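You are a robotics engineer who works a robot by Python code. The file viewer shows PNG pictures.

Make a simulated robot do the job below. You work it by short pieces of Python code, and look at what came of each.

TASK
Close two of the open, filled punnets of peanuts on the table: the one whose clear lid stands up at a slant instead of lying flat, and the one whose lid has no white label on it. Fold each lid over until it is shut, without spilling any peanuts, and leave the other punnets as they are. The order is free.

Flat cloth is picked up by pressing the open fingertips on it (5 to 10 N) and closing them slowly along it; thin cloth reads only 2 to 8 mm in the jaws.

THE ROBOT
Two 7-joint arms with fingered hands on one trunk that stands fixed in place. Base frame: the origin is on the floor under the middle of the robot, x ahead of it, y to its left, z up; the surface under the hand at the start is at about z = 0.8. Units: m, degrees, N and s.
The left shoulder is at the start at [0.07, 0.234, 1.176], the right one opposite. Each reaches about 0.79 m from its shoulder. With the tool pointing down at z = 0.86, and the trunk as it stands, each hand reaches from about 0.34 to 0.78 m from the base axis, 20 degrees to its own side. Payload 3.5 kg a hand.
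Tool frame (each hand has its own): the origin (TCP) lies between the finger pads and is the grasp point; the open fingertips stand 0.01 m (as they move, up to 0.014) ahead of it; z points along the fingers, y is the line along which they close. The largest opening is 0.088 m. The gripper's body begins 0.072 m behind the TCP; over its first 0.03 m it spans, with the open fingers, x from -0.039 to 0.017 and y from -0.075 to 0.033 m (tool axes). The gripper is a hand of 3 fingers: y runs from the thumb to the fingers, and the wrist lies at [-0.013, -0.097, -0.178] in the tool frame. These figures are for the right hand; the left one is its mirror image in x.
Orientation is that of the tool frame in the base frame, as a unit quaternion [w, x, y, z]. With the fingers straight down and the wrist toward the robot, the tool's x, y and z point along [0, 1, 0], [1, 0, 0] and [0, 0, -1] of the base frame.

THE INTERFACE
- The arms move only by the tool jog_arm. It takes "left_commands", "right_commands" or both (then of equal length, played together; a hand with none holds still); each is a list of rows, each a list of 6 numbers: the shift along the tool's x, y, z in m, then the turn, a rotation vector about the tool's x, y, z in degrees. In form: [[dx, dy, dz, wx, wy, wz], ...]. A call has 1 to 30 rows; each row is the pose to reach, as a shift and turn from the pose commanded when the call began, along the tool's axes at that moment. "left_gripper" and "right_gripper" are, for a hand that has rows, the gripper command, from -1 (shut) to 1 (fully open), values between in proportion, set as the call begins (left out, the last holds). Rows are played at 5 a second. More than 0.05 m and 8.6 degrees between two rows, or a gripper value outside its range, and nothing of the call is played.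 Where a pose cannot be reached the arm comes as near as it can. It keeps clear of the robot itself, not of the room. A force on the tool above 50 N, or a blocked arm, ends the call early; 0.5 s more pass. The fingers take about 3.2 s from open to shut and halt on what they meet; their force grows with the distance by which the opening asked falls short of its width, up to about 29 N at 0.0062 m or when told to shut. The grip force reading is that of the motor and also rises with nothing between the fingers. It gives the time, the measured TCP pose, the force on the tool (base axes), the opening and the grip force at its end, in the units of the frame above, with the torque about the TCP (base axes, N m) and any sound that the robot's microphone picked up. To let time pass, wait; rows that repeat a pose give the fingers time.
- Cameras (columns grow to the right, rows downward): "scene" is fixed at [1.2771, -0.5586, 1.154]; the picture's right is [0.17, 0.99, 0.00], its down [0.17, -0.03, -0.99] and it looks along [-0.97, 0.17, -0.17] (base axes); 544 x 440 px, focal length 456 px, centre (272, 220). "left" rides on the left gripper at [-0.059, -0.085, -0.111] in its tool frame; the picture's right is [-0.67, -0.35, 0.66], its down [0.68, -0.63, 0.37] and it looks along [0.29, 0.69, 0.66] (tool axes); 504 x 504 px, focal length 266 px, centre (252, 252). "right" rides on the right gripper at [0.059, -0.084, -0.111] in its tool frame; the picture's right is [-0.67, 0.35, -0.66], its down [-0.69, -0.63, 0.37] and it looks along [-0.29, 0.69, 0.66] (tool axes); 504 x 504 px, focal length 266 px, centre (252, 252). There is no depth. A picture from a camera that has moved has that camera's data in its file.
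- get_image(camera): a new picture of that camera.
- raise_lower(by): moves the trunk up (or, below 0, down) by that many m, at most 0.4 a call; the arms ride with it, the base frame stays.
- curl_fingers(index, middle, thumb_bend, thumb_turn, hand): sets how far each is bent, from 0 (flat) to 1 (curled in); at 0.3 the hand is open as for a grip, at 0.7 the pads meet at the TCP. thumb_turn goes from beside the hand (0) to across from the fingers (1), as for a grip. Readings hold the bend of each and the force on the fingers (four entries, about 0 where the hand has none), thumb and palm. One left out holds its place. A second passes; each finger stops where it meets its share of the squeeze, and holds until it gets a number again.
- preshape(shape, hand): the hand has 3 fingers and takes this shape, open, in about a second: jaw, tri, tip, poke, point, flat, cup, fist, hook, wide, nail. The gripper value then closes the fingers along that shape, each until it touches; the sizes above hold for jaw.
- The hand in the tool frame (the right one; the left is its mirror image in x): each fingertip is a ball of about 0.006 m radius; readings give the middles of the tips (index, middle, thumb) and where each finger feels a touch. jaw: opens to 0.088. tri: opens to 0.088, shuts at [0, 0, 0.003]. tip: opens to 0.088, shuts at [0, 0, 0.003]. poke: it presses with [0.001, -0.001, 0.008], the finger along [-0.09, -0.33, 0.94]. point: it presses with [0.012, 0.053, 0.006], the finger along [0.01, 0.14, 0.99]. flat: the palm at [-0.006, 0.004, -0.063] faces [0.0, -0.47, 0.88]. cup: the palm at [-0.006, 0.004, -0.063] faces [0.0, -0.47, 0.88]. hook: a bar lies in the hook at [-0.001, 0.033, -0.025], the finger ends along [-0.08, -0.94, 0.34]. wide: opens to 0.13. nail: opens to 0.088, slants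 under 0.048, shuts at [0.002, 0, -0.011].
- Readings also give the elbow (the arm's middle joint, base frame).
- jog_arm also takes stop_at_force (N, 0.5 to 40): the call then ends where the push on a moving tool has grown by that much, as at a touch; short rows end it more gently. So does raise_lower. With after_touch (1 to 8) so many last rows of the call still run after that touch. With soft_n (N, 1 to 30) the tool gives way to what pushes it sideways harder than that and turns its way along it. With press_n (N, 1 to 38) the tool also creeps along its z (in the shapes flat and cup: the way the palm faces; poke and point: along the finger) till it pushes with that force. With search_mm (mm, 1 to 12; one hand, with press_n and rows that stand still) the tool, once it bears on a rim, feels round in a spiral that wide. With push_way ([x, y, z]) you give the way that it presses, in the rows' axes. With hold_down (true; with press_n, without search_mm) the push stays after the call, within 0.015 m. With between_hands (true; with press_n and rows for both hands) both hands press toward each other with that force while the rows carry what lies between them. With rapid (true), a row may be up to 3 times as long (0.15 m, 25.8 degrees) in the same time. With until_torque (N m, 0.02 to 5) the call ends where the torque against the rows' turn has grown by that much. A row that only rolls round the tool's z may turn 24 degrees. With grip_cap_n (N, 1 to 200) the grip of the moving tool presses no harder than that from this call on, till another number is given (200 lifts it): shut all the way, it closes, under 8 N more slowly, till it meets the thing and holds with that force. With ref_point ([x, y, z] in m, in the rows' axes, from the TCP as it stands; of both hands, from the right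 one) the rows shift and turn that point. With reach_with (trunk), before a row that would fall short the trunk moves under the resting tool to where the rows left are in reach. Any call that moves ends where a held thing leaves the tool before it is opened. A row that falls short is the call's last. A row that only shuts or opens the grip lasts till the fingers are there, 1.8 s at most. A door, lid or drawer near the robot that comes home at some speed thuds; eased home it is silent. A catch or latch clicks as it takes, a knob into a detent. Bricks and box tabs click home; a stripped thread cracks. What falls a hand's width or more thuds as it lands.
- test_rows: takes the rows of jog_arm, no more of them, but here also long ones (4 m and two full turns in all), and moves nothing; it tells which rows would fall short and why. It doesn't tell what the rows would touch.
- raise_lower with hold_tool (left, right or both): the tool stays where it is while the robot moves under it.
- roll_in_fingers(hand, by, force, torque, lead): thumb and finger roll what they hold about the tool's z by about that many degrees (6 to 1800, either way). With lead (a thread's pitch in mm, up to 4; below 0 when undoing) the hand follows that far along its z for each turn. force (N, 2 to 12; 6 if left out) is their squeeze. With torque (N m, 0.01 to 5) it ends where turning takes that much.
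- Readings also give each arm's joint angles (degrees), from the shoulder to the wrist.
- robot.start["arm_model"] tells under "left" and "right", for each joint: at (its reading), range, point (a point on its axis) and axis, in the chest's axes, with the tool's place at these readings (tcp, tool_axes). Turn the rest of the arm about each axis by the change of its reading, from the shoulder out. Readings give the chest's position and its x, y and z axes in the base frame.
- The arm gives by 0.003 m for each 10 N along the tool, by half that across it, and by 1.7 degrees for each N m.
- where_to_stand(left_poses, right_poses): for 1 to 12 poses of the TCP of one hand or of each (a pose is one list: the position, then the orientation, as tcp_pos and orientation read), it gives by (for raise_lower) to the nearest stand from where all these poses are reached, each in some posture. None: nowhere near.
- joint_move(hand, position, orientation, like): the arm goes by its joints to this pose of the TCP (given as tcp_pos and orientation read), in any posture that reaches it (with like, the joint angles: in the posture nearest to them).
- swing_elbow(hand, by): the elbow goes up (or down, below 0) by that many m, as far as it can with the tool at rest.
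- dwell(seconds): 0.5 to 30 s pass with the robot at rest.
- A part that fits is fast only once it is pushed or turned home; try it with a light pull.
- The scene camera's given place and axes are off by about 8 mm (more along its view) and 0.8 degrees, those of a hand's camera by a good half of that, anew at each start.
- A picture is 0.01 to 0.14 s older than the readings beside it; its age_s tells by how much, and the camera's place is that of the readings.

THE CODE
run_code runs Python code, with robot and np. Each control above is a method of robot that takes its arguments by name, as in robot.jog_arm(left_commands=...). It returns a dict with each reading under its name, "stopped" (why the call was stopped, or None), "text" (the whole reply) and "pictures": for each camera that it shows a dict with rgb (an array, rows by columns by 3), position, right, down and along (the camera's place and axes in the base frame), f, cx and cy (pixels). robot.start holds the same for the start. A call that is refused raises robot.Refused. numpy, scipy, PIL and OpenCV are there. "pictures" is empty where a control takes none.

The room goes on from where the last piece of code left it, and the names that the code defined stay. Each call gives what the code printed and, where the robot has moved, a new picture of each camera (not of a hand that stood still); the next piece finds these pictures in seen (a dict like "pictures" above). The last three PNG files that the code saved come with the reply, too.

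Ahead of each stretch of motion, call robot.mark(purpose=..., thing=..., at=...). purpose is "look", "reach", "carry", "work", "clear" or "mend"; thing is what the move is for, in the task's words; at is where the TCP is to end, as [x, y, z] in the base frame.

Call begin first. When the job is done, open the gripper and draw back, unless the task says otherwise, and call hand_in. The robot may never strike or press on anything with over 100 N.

Request:
begin()

```text
The code runs in /workdir/runs/start0.
time: 0.0
left_tcp_pos: [0.5592, -0.0508, 1.1079]
left_orientation: [-0.001, 0.707, 0.707, 0.0]
left_ft_force: [-0.7, 0.1, 0.2]
left_wrist_torque: [0.04, 0.0, 0.01]
left_grip_width: 0.0874
left_grasp_force: 0.1
left_shape: jaw
left_bend: [0.3, 0.3, 0.3, 0.97]
left_finger forces: [0.0, 0.0, 0.0, 0.1, 0.0, 0.1]
left_fingertips: [[-0.0049, 0.0489, 0.0024], [0.0086, 0.0502, 0.0035], [-0.0004, -0.0507, 0.0012]]
left_joint angles: [95.4, 20.7, -49.9, 80.1, 92.0, -124.9, 110.2]
left_elbow: [0.3704, 0.2196, 1.184]
right_tcp_pos: [0.3129, -0.3796, 1.1086]
right_orientation: [0.0, 0.706, 0.708, 0.0]
right_ft_force: [0.7, 0.6, 0.4]
right_wrist_torque: [-0.03, -0.01, 0.01]
right_grip_width: 0.0876
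right_grasp_force: 0.1
right_shape: jaw
right_bend: [0.3, 0.3, 0.3, 0.97]
right_finger forces: [0.0, 0.0, 0.0, 0.0, 0.1, 0.0]
right_fingertips: [[0.0049, 0.0494, 0.0011], [-0.0093, 0.0501, 0.0033], [-0.0001, -0.0502, 0.0016]]
right_joint angles: [-37.2, 84.7, 73.3, 138.1, 120.9, -96.0, 66.1]
right_elbow: [-0.0082, -0.5371, 1.179]
trunk travel left (down, up): [-0.238, 0.217]
chest position: [0.0096, -0.0013, 1.1608]
chest axes: [[0.9919, 0.0004, -0.1273], [-0.0002, 1.0, 0.0017], [0.1273, -0.0017, 0.9919]]
at 0 s; pictures: scene, right, left
```

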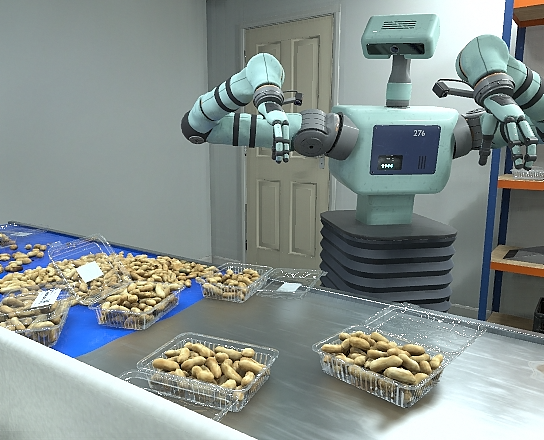

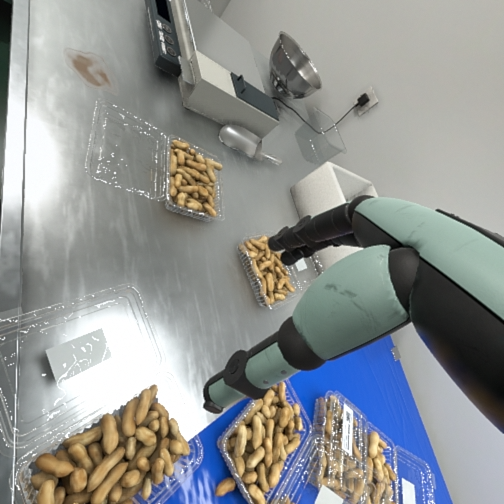

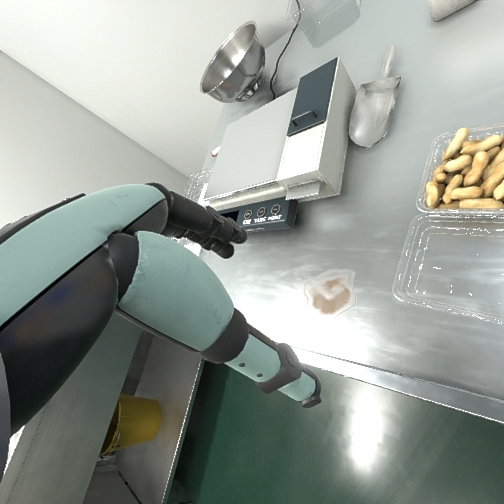

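```python
from PIL import Image
import cv2
P0=robot.start["pictures"]
for k,p in P0.items():
    print(k,{a:(np.round(b,4).tolist() if a!='rgb' else b.shape) for a,b in p.items()})
def save(p,name,box=None,s=3):
    im=Image.fromarray(p['rgb'])
    if box: im=im.crop(box)
    im=im.resize((int(im.width*s),int(im.height*s)),Image.LANCZOS); im.save(name)
save(P0['scene'],'a.png',(0,200,300,440),4)
save(P0['right'],'b.png',None,2.4)
save(P0['scene'],'c.png',(244,230,544,440),4)
print(robot.start.keys()); print(robot.start['arm_model'])
```

```text
scene {'position': [1.2771, -0.5586, 1.154], 'right': [0.168, 0.9858, 0.0], 'down': [0.1687, -0.0288, -0.9852], 'along': [-0.9712, 0.1656, -0.1712], 'f': 455.9, 'cx': 272.0, 'cy': 220.0, 'age_s': 0.077, 'rgb': (440, 544, 3)}
right {'position': [0.2277, -0.3221, 1.2193], 'right': [0.3508, -0.6705, 0.6538], 'down': [-0.6287, -0.686, -0.3662], 'along': [0.694, -0.2826, -0.6621], 'f': 266.3, 'cx': 252.0, 'cy': 252.0, 'age_s': 0.055, 'rgb': (504, 504, 3)}
left {'position': [0.4749, -0.1092, 1.2187], 'right': [-0.3491, -0.6692, -0.656], 'down': [-0.6295, 0.686, -0.3648], 'along': [0.6941, 0.2855, -0.6608], 'f': 266.3, 'cx': 252.0, 'cy': 252.0, 'age_s': 0.032, 'rgb': (504, 504, 3)}
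dict_keys(['stopped', 'text', 'time', 'left_tcp_pos', 'left_orientation', 'left_ft_force', 'left_wrist_torque', 'left_grip_width', 'left_grasp_force', 'left_shape', 'left_bend', 'left_finger forces', 'left_fingertips', 'left_joint angles', 'left_elbow', 'right_tcp_pos', 'right_orientation', 'right_ft_force', 'right_wrist_torque', 'right_grip_width', 'right_grasp_force', 'right_shape', 'right_bend', 'right_finger forces', 'right_fingertips', 'right_joint angles', 'right_elbow', 'trunk travel left (down, up)', 'chest position', 'chest axes', 'pictures', 'arm_model'])
{'left': {'at': [95.42, 20.74, -49.94, 80.11, 91.96, -124.9, 110.22], 'range': [[-66.0, 170.0], [-23.0, 147.0], [-147.0, 147.0], [2.0, 144.0], [-164.0, 164.0], [-164.0, 164.0], [-172.0, 172.0]], 'point': [[0.0372, 0.175, 0.0006], [0.057, 0.236, 0.0214], [0.1467, 0.2388, 0.0314], [0.3557, 0.2188, 0.0661], [0.3983, 0.1419, 0.1043], [0.4287, -0.0332, 0.1831], [0.4671, -0.0333, 0.1438]], 'axis': [[0.0005, -0.9558, -0.2939], [-0.0968, -0.2926, 0.9513], [-0.9934, -0.0313, -0.1106], [0.114, -0.3912, -0.9132], [-0.1562, 0.9007, -0.4054], [-0.9306, 0.2986, -0.2118], [-0.6996, 0.0017, 0.7146]], 'slides': [False, False, False, False, False, False, False], 'tcp': [0.5476, -0.0463, 0.0193], 'tool_axes': [[-0.0001, 1.0, -0.0025], [0.9917, 0.0004, 0.1286], [0.1286, -0.0024, -0.9917]]}, 'right': {'at': [-37.21, 84.65, 73.35, 138.06, 120.9, -96.03, 66.07], 'range': [[-66.0, 170.0], [-23.0, 147.0], [-147.0, 147.0], [2.0, 144.0], [-164.0, 164.0], [-164.0, 164.0], [-172.0, 172.0]], 'point': [[0.0371, -0.171, 0.0012], [0.025, -0.2372, 0.0052], [0.0041, -0.3251, 0.0036], [-0.0228, -0.5356, 0.0178], [0.0514, -0.5042, 0.0697], [0.184, -0.3886, 0.1526], [0.2224, -0.3886, 0.1133]], 'axis': [[-0.0009, -0.9548, 0.2972], [-0.7977, 0.1799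, 0.5756], [-0.232, -0.9726, -0.0175], [-0.6048, 0.1301, 0.7857], [0.6817, 0.5946, 0.4263], [0.9158, -0.35, 0.1969], [0.6994, -0.0011, -0.7147]], 'slides': [False, False, False, False, False, False, False], 'tcp': [0.3029, -0.3762, -0.0114], 'tool_axes': [[-0.0008, 1.0, -0.0024], [0.9917, 0.0011, 0.1284], [0.1284, -0.0023, -0.9917]]}}
at 0 s; pictures: a.png, b.png, c.png
```

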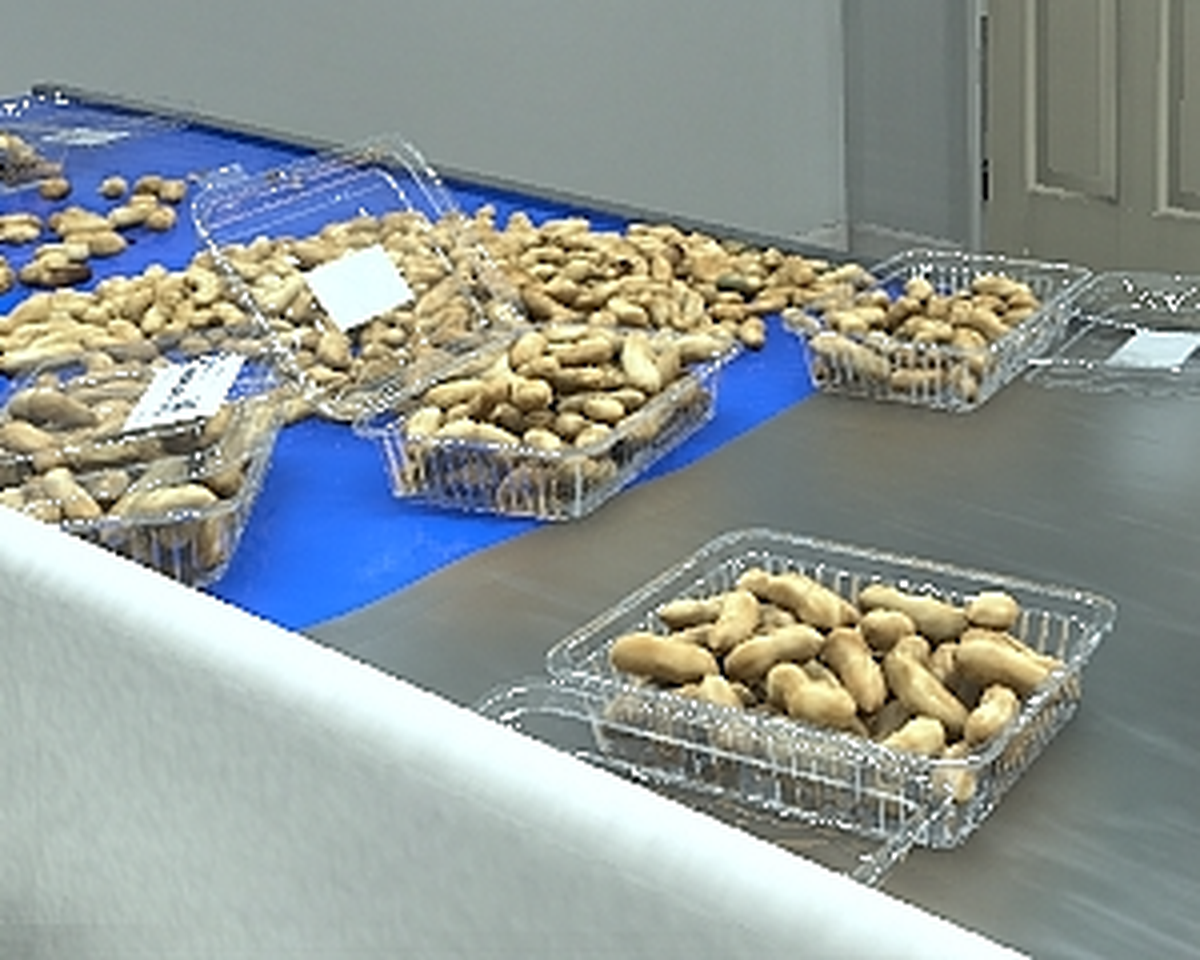

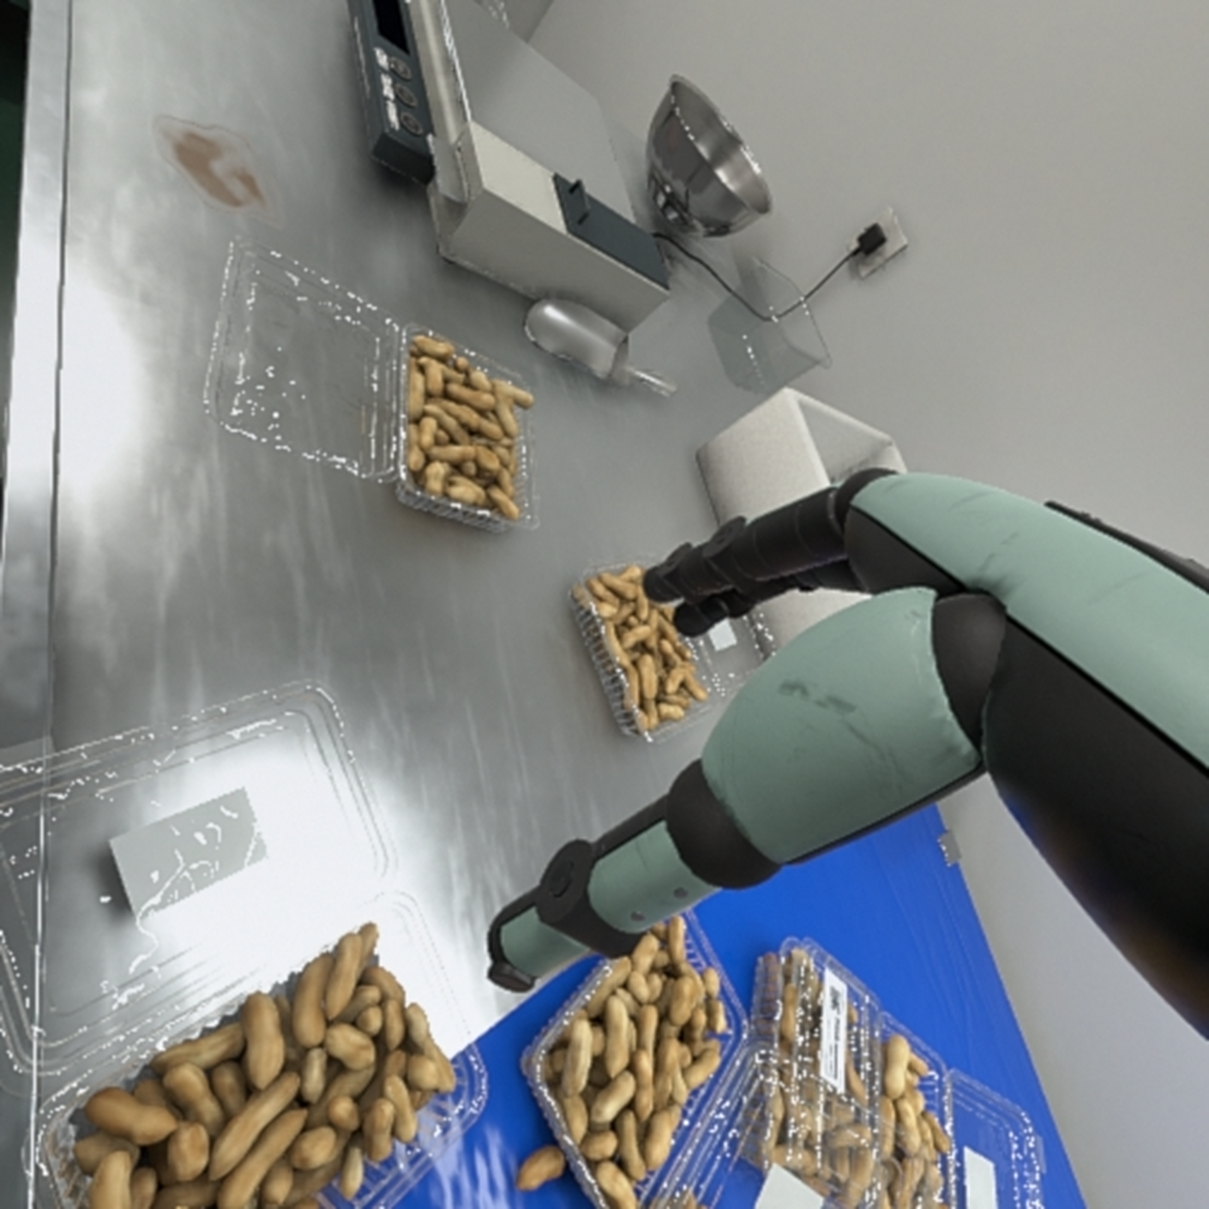

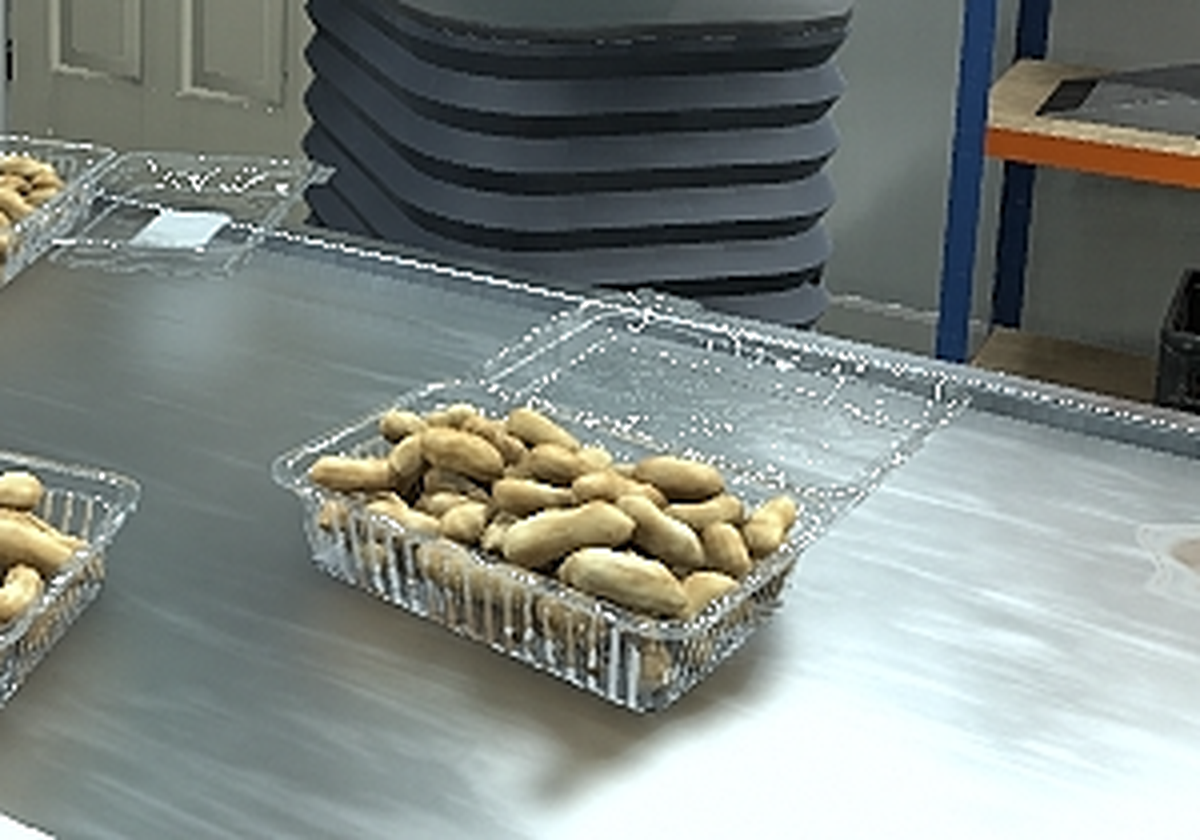

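```python
from scipy.spatial.transform import Rotation as Rot
from PIL import ImageDraw
def ray(p,u,v):
    d=np.array(p['along'])+np.array(p['right'])*(u-p['cx'])/p['f']+np.array(p['down'])*(v-p['cy'])/p['f']
    return np.array(p['position']),d/np.linalg.norm(d)
def onz(p,u,v,z):
    o,d=ray(p,u,v); return o+d*(z-o[2])/d[2]
def proj(p,X):
    X=np.asarray(X)-np.array(p['position'])
    w=X@np.array(p['along'])
    return np.stack([p['cx']+p['f']*(X@np.array(p['right']))/w,p['cy']+p['f']*(X@np.array(p['down']))/w],-1)
def tri(obs):
    A=np.zeros((3,3));b=np.zeros(3)
    for p,u,v in obs:
        o,d=ray(p,u,v);M=np.eye(3)-np.outer(d,d);A+=M;b+=M@o
    X=np.linalg.solve(A,b)
    return X,[np.round(proj(p,X)-[u,v],1) for p,u,v in obs]
def top(p,z,x0,x1,y0,y1,res=0.001,name=None,grid=0.05):
    xs=np.arange(x1,x0,-res);ys=np.arange(y1,y0,-res)
    X,Y=np.meshgrid(xs,ys,indexing='ij')
    W=np.stack([X,Y,np.full_like(X,z)],-1)
    uv=proj(p,W).astype(np.float32)-0.5
    uv[((W-np.array(p['position']))@np.array(p['along']))<=0.01]=-10
    im=cv2.remap(p['rgb'],uv[...,0],uv[...,1],cv2.INTER_CUBIC)
    im=Image.fromarray(im);d=ImageDraw.Draw(im)
    for x in np.arange(np.ceil(x0/grid)*grid,x1,grid):
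        r=(x1-x)/res; d.text((0,r),'%.2f'%x,fill=(255,0,0))
        for y in np.arange(np.ceil(y0/grid)*grid,y1,grid):
            c=(y1-y)/res; d.line([c-3,r,c+3,r],fill=(255,0,0)); d.line([c,r-3,c,r+3],fill=(255,0,0))
    for y in np.arange(np.ceil(y0/grid)*grid,y1,grid):
        d.text(((y1-y)/res,0),'%.2f'%y,fill=(255,0,0))
    if name: im.save(name)
    return im
top(P0['right'],0.84,0.1,1.1,-0.9,0.3,name='a.png')
top(P0['scene'],0.84,0.1,1.1,-0.9,0.3,name='b.png')
top(P0['left'],0.84,0.1,1.1,-0.9,0.3,name='c.png')
```

```text
at 0 s; pictures: a.png, b.png, c.png
```

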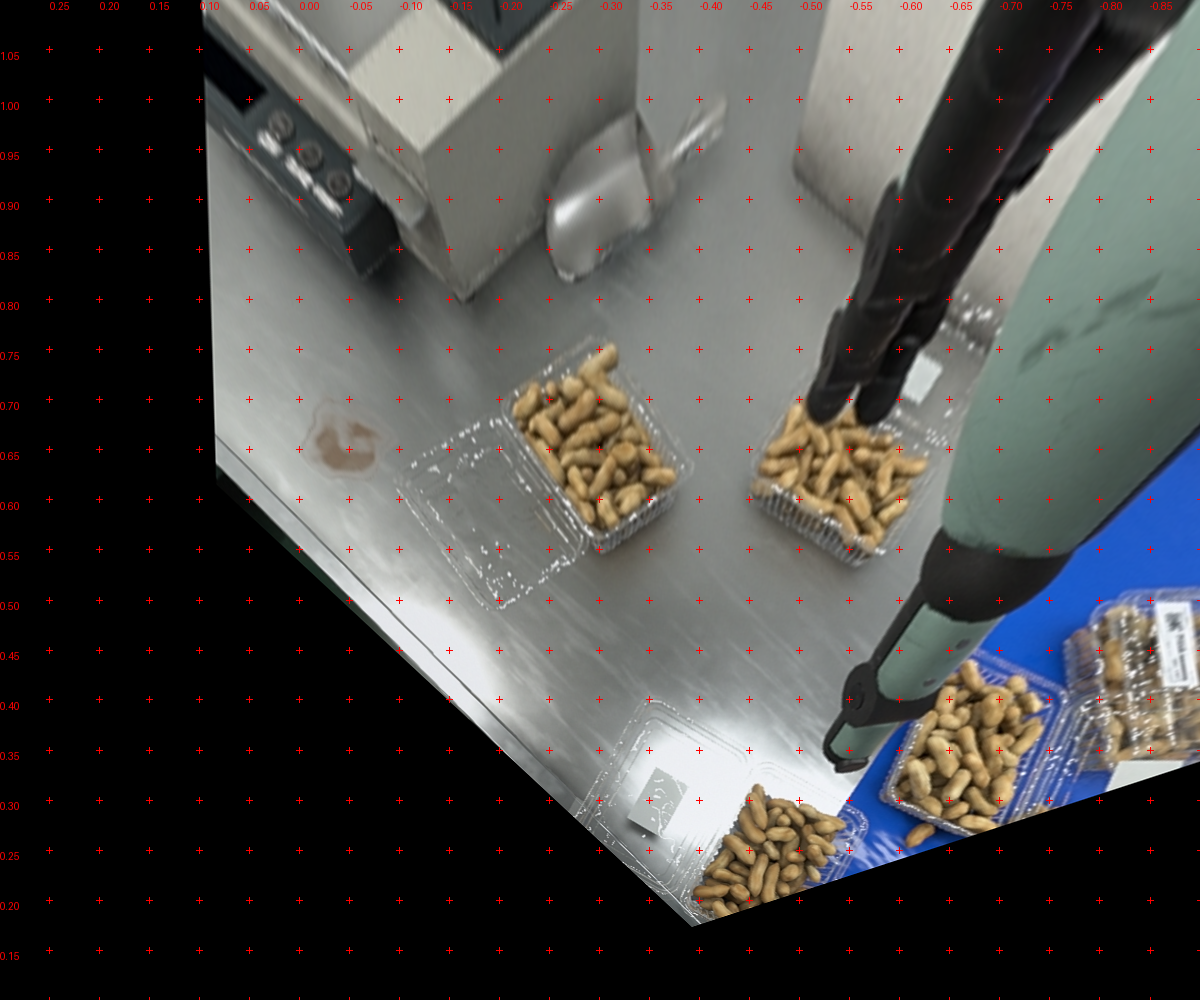

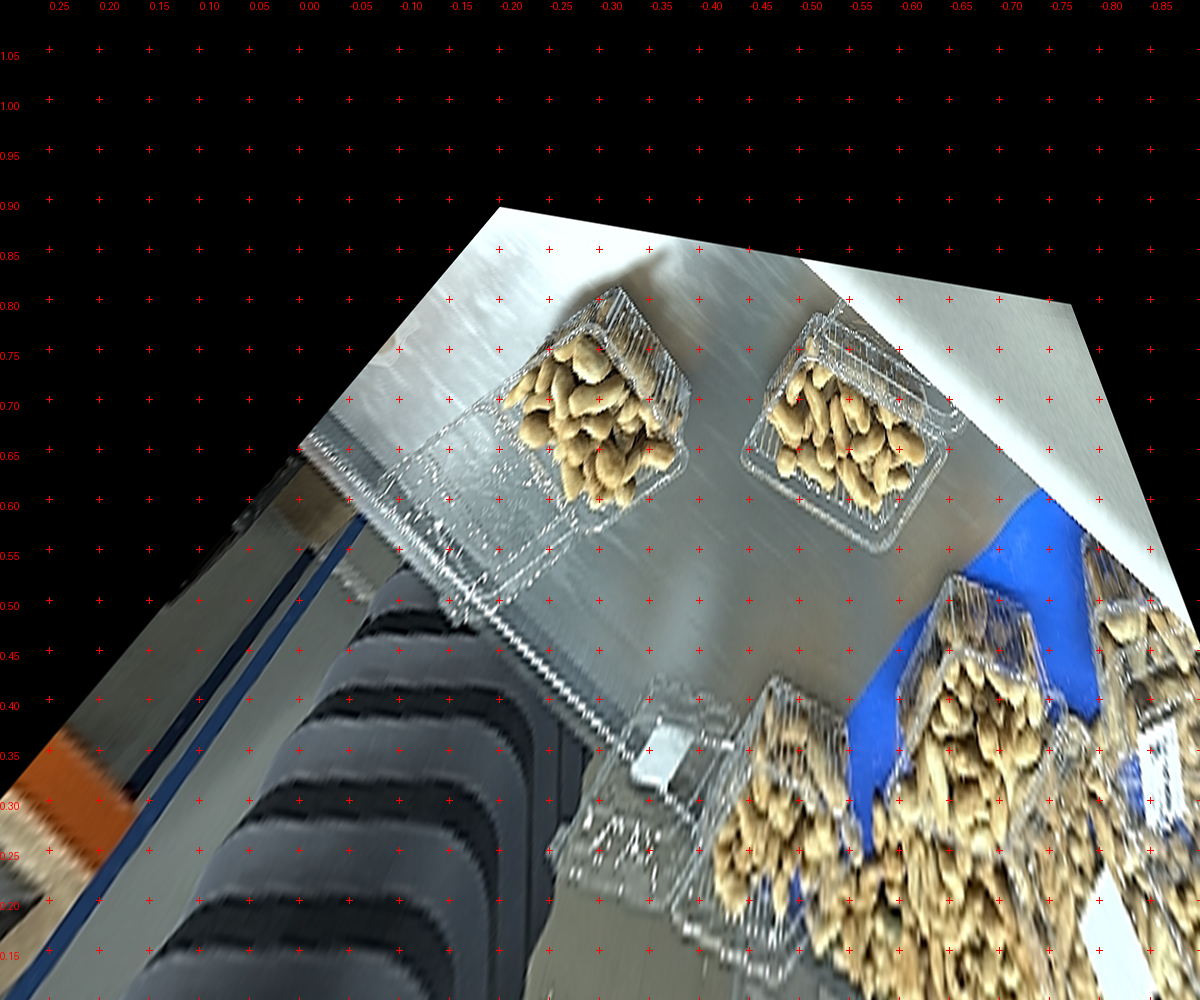

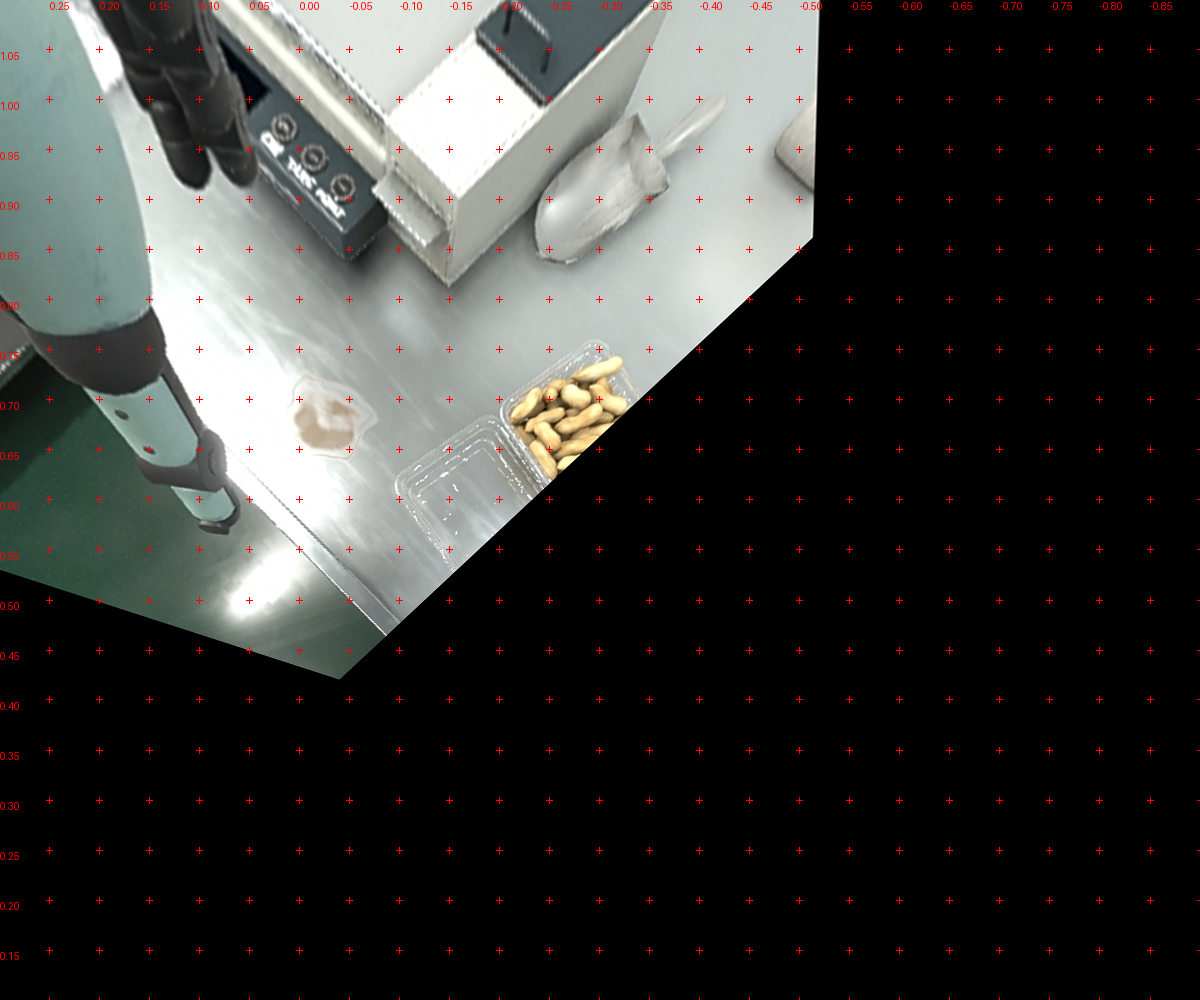

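```python
def grab(cam,n=4):
    ps=[robot.get_image(camera=cam)['pictures'][cam] for _ in range(n)]
    p=dict(ps[-1]); p['rgb']=np.mean([q['rgb'].astype(float) for q in ps],0).round().astype(np.uint8); return p
def zoom(p,box,s,name,lines=(),step=10):
    im=Image.fromarray(p['rgb']).crop(box); im=im.resize((int(im.width*s),int(im.height*s)),Image.BICUBIC)
    d=ImageDraw.Draw(im)
    for u in range((box[0]//step+1)*step,box[2],step):
        d.line([(u-box[0])*s,0,(u-box[0])*s,6],fill=(255,0,0)); d.text(((u-box[0])*s-8,7),str(u),fill=(255,0,0))
    for v in range((box[1]//step+1)*step,box[3],step):
        d.line([0,(v-box[1])*s,6,(v-box[1])*s],fill=(255,0,0)); d.text((8,(v-box[1])*s-5),str(v),fill=(255,0,0))
    for L,c in lines:
        uv=(proj(p,np.array(L))-box[:2])*s
        if len(uv)==1: d.ellipse([uv[0,0]-3,uv[0,1]-3,uv[0,0]+3,uv[0,1]+3],outline=c)
        else: d.line([tuple(a) for a in uv],fill=c,width=1)
    im.save(name)
P1={c:grab(c) for c in ['scene','left','right']}
zoom(P1['scene'],(300,290,500,420),7,'a.png')
zoom(P1['right'],(75,85,235,235),8,'b.png')
zoom(P1['left'],(374,115,504,330),6,'c.png')
```

```text
at 0 s; pictures: a.png, b.png, c.png
```

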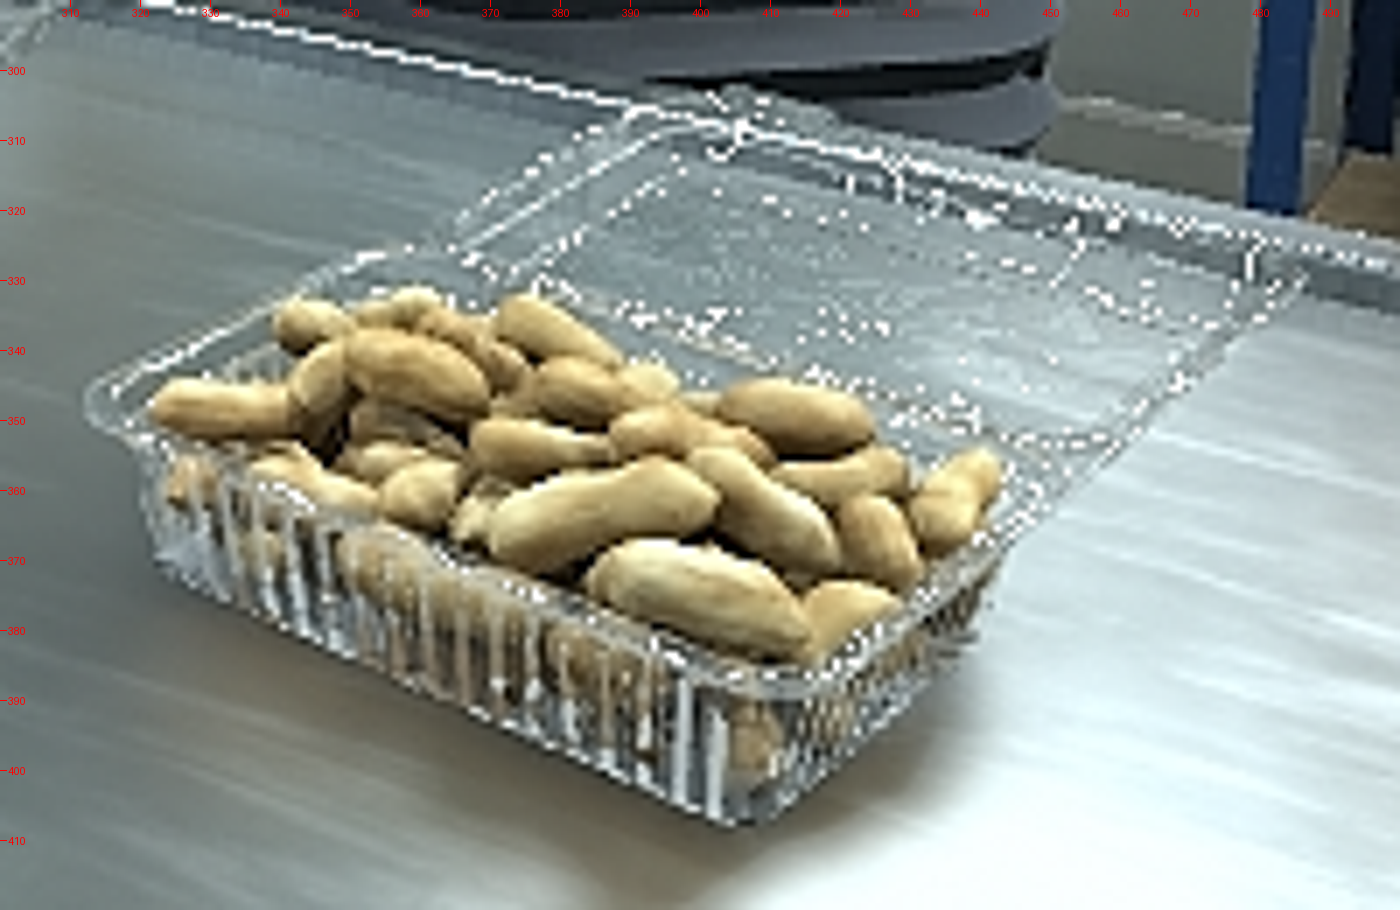

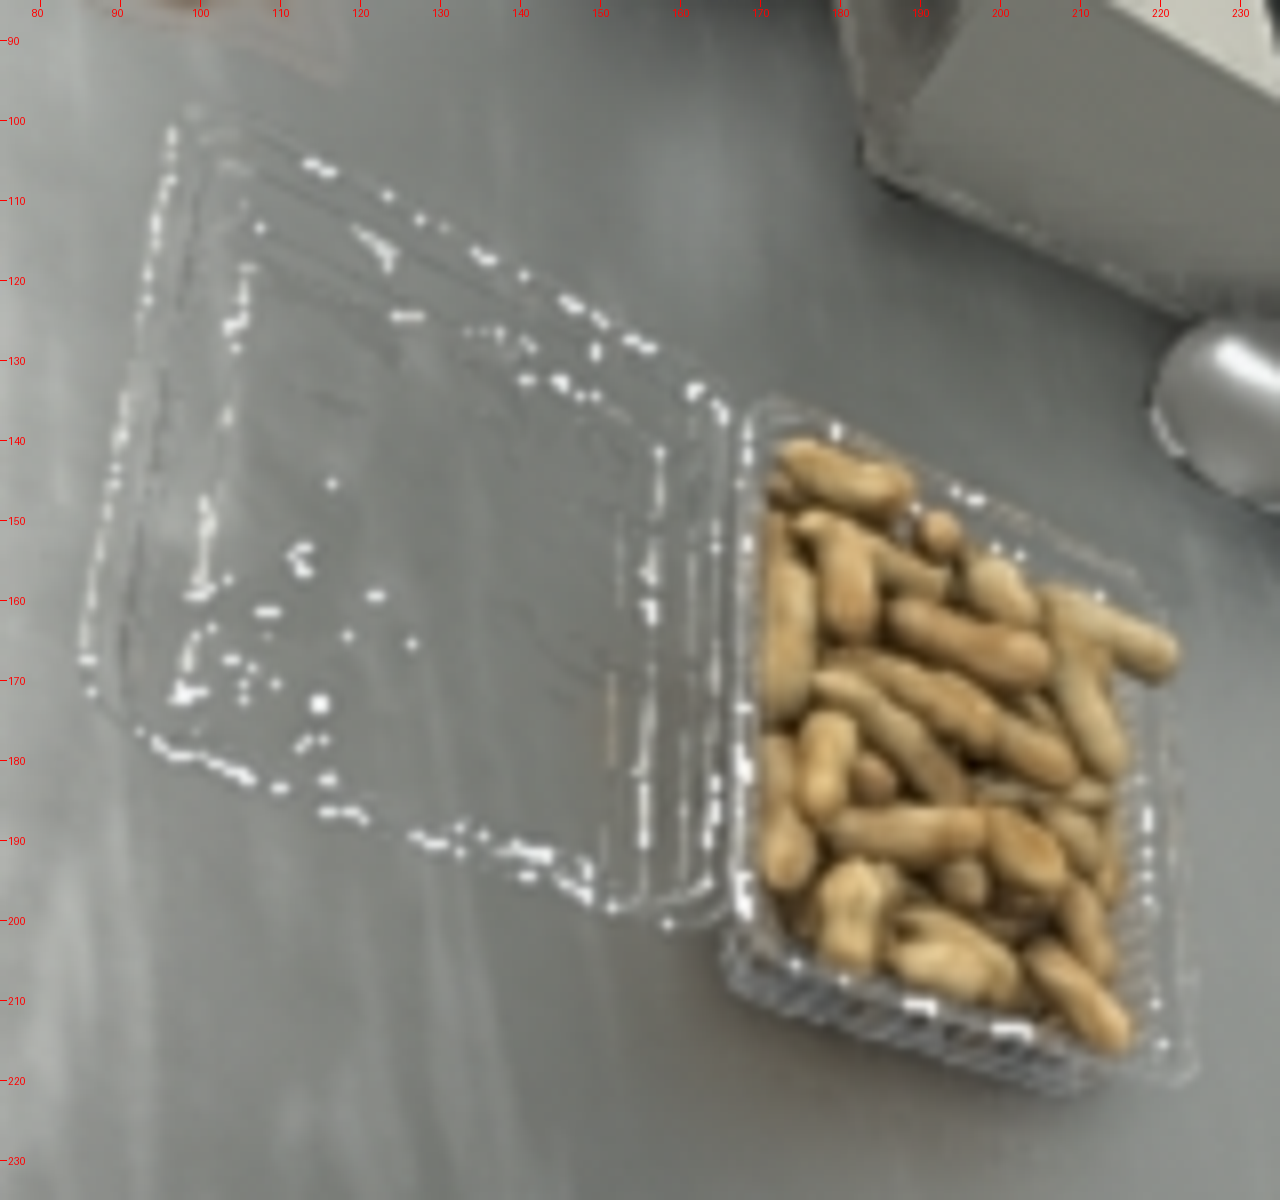

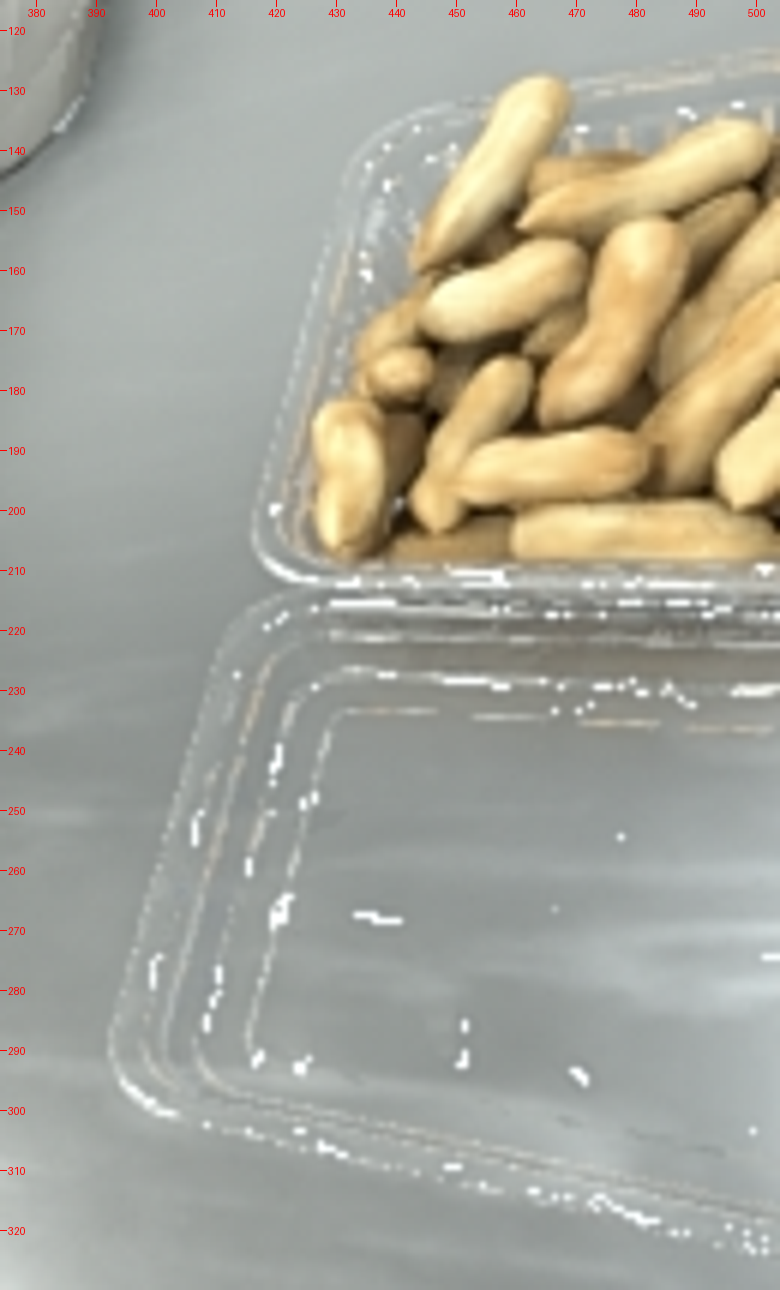

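```python
S,R_,L_=P1['scene'],P1['right'],P1['left']
for n,o in dict(f1=[(S,413,394),(R_,221.5,158.5),(L_,434.5,134.5)],h1=[(S,456,358),(R_,167,133.5),(L_,413.5,213)],t1=[(S,491,326.5),(R_,97.5,96.5),(L_,389,298.5)],
  t2=[(S,396,300.5),(R_,84.5,175)],f2=[(S,308,349),(R_,224.5,223)],h2=[(S,358,323),(R_,166,204)],scale=[(R_,183,105.5),(L_,341,197)],stain=[(R_,90,68),(L_,331,293)]).items():
    X,e=tri(o);print(n,X.round(4),e)
zoom(S,(30,220,200,345),8,'a.png')
zoom(R_,(200,365,450,504),5.5,'b.png')
zoom(S,(180,250,340,320),8,'c.png')
```

```text
f1 [ 0.7762 -0.2977  0.8356] [array([-6., -1.]), array([-1.2, -0.3]), array([-5. ,  0.6])]
h1 [ 0.6978 -0.1901  0.8346] [array([-5.3,  0.7]), array([-0.8, -1.6]), array([-3.8,  0.5])]
t1 [ 0.6226 -0.0839  0.8421] [array([-6.4,  2.3]), array([-1.7, -4.1]), array([-4.4, -0.6])]
t2 [ 0.484  -0.1853  0.846 ] [array([-3. ,  1.4]), array([-2. , -4.5])]
f2 [ 0.6327 -0.3957  0.8357] [array([-2.3,  0. ]), array([-1. , -1.5])]
h2 [ 0.5577 -0.2893  0.8387] [array([-3.3,  0.8]), array([-1.5, -3.2])]
scale [ 0.829  -0.1503  0.8183] [array([-0.9, -0. ]), array([-0. , -1.1])]
stain [ 0.693  -0.021   0.8115] [array([1.9, 0.6]), array([-0.1,  1.9])]
at 0 s; pictures: a.png, b.png, c.png
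```

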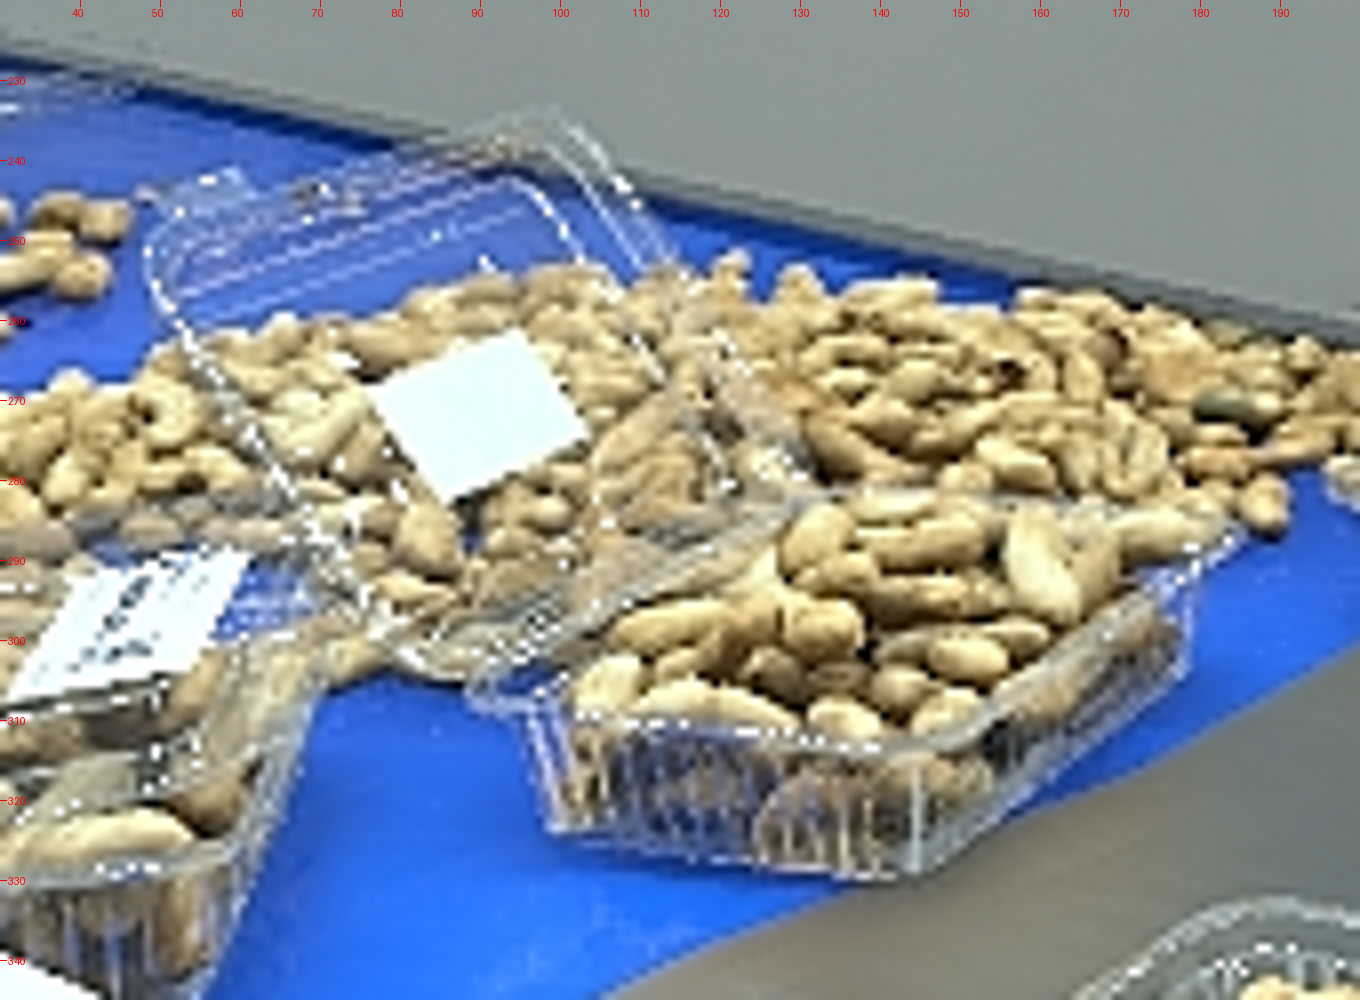

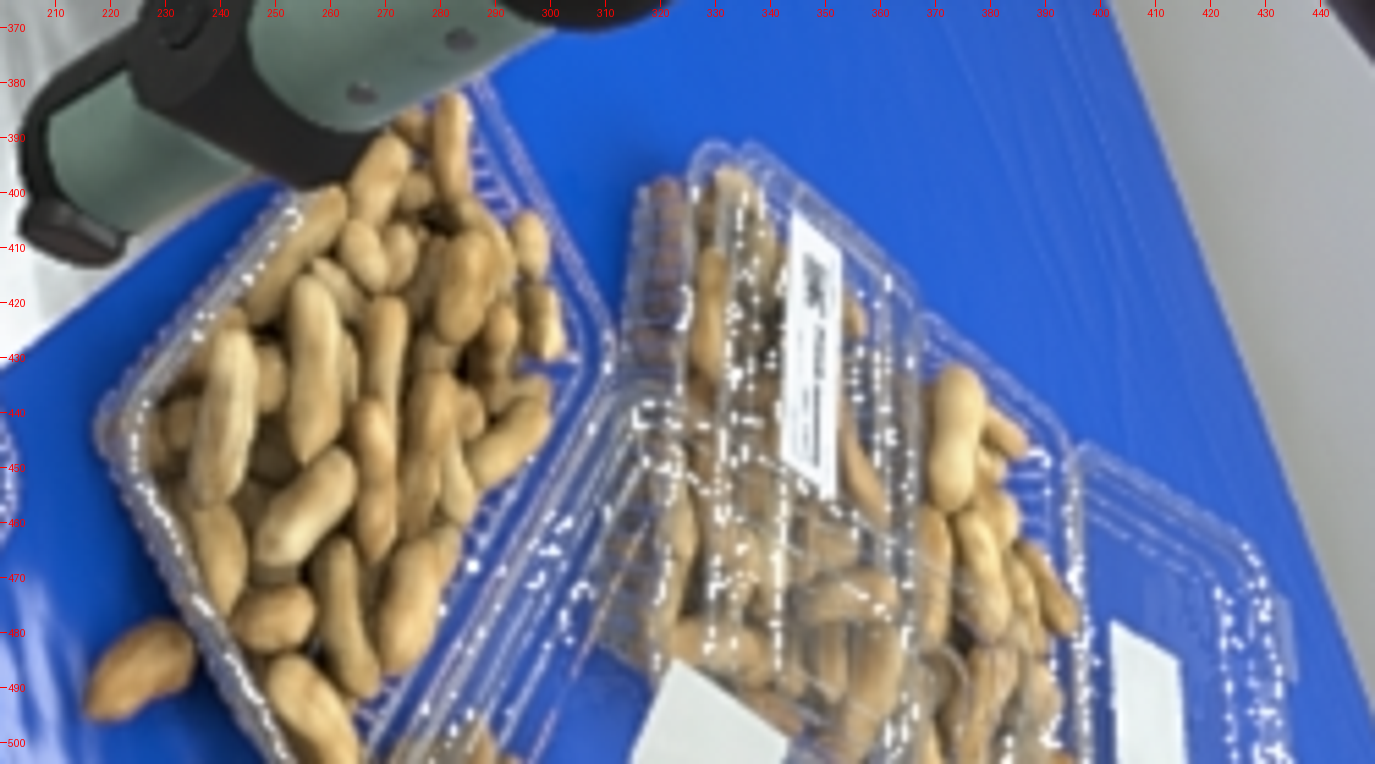

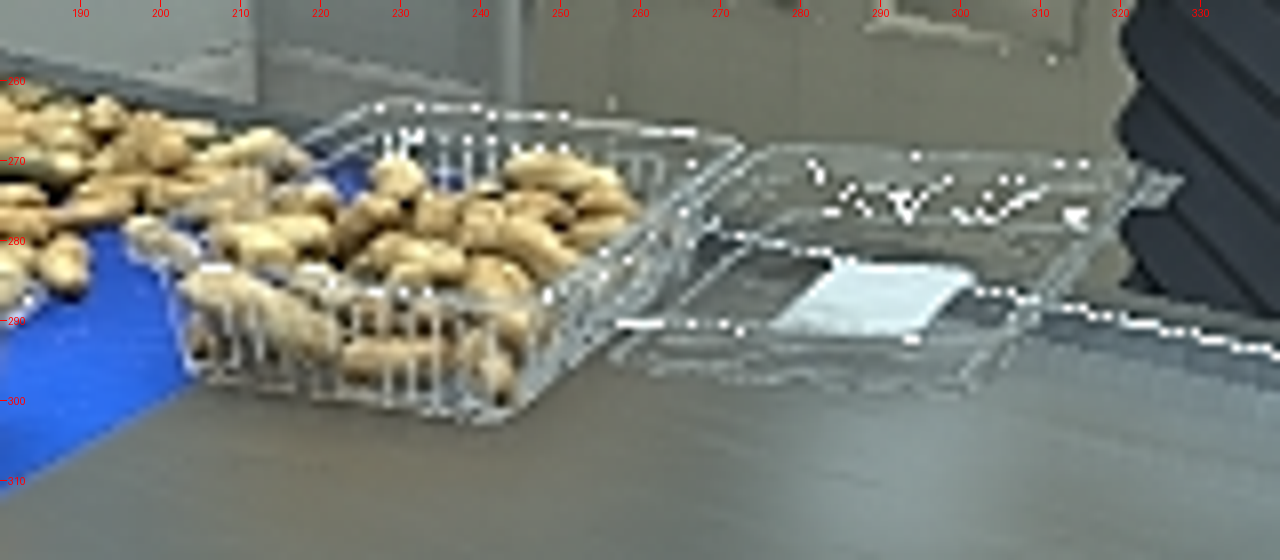

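```python
for n,o in dict(h1=[(S,85,308),(R_,315,429)],f2=[(S,190,284.5),(R_,217,443)],lab1=[(S,85.5,283),(R_,323,484.5)],lab2=[(S,76.5,269.5),(R_,343.5,499.5)],pea=[(S,188,283.5),(R_,225.5,487)]).items():
    X,e=tri(o);print(n,X.round(4),e)
for uv in [(85,308),(146,315.5),(190,284.5),(131,280)]: print(onz(S,*uv,0.838).round(3))
for uv in [(98.5,324),(144.5,330),(179,304)]: print(onz(S,*uv,0.80).round(3))
def q2R(q): return Rot.from_quat([q[1],q[2],q[3],q[0]]).as_matrix()
def R2q(R): q=Rot.from_matrix(R).as_quat(); return [q[3],q[0],q[1],q[2]]
st=robot.start
def T(h,r,pts): return np.array(r[h+'_tcp_pos'])+np.array(pts)@q2R(r[h+'_orientation']).T
ln=[]
for h in ['left','right']:
    for t in st[h+'_fingertips']: ln.append((T(h,st,[t]),(255,0,0)))
    ln.append((T(h,st,[[0,0.05,0],[0,0.05,-0.05],[0,0,-0.05],[0,0,-0.1],[0,-0.05,-0.1]]),(255,255,0)))
zoom(S,(420,25,544,190),7,'a.png',ln)
zoom(S,(170,40,340,180),7,'b.png',ln)
zoom(L_,(0,150,350,450),3.5,'c.png',ln[:4],step=20)
```

```text
h1 [ 0.4074 -0.7702  0.8429] [array([-0.4, -0.4]), array([-0.5, -0.3])]
f2 [ 0.3008 -0.5753  0.8445] [array([-0.4, -0.2]), array([-0.7, -0.5])]
lab1 [ 0.3315 -0.7833  0.8681] [array([0. , 0.1]), array([0.1, 0. ])]
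lab2 [ 0.3235 -0.8009  0.8954] [array([-0.1, -0.1]), array([-0.1, -0.1])]
pea [ 0.2666 -0.5925  0.8465] [array([-6.1, -4.3]), array([-10.6,  -8.8])]
[ 0.396 -0.772  0.838]
[ 0.455 -0.653  0.838]
[ 0.283 -0.575  0.838]
[ 0.226 -0.709  0.838]
[ 0.386 -0.752  0.8  ]
[ 0.431 -0.66   0.8  ]
[ 0.299 -0.6    0.8  ]
at 0 s; pictures: a.png, b.png, c.png
```

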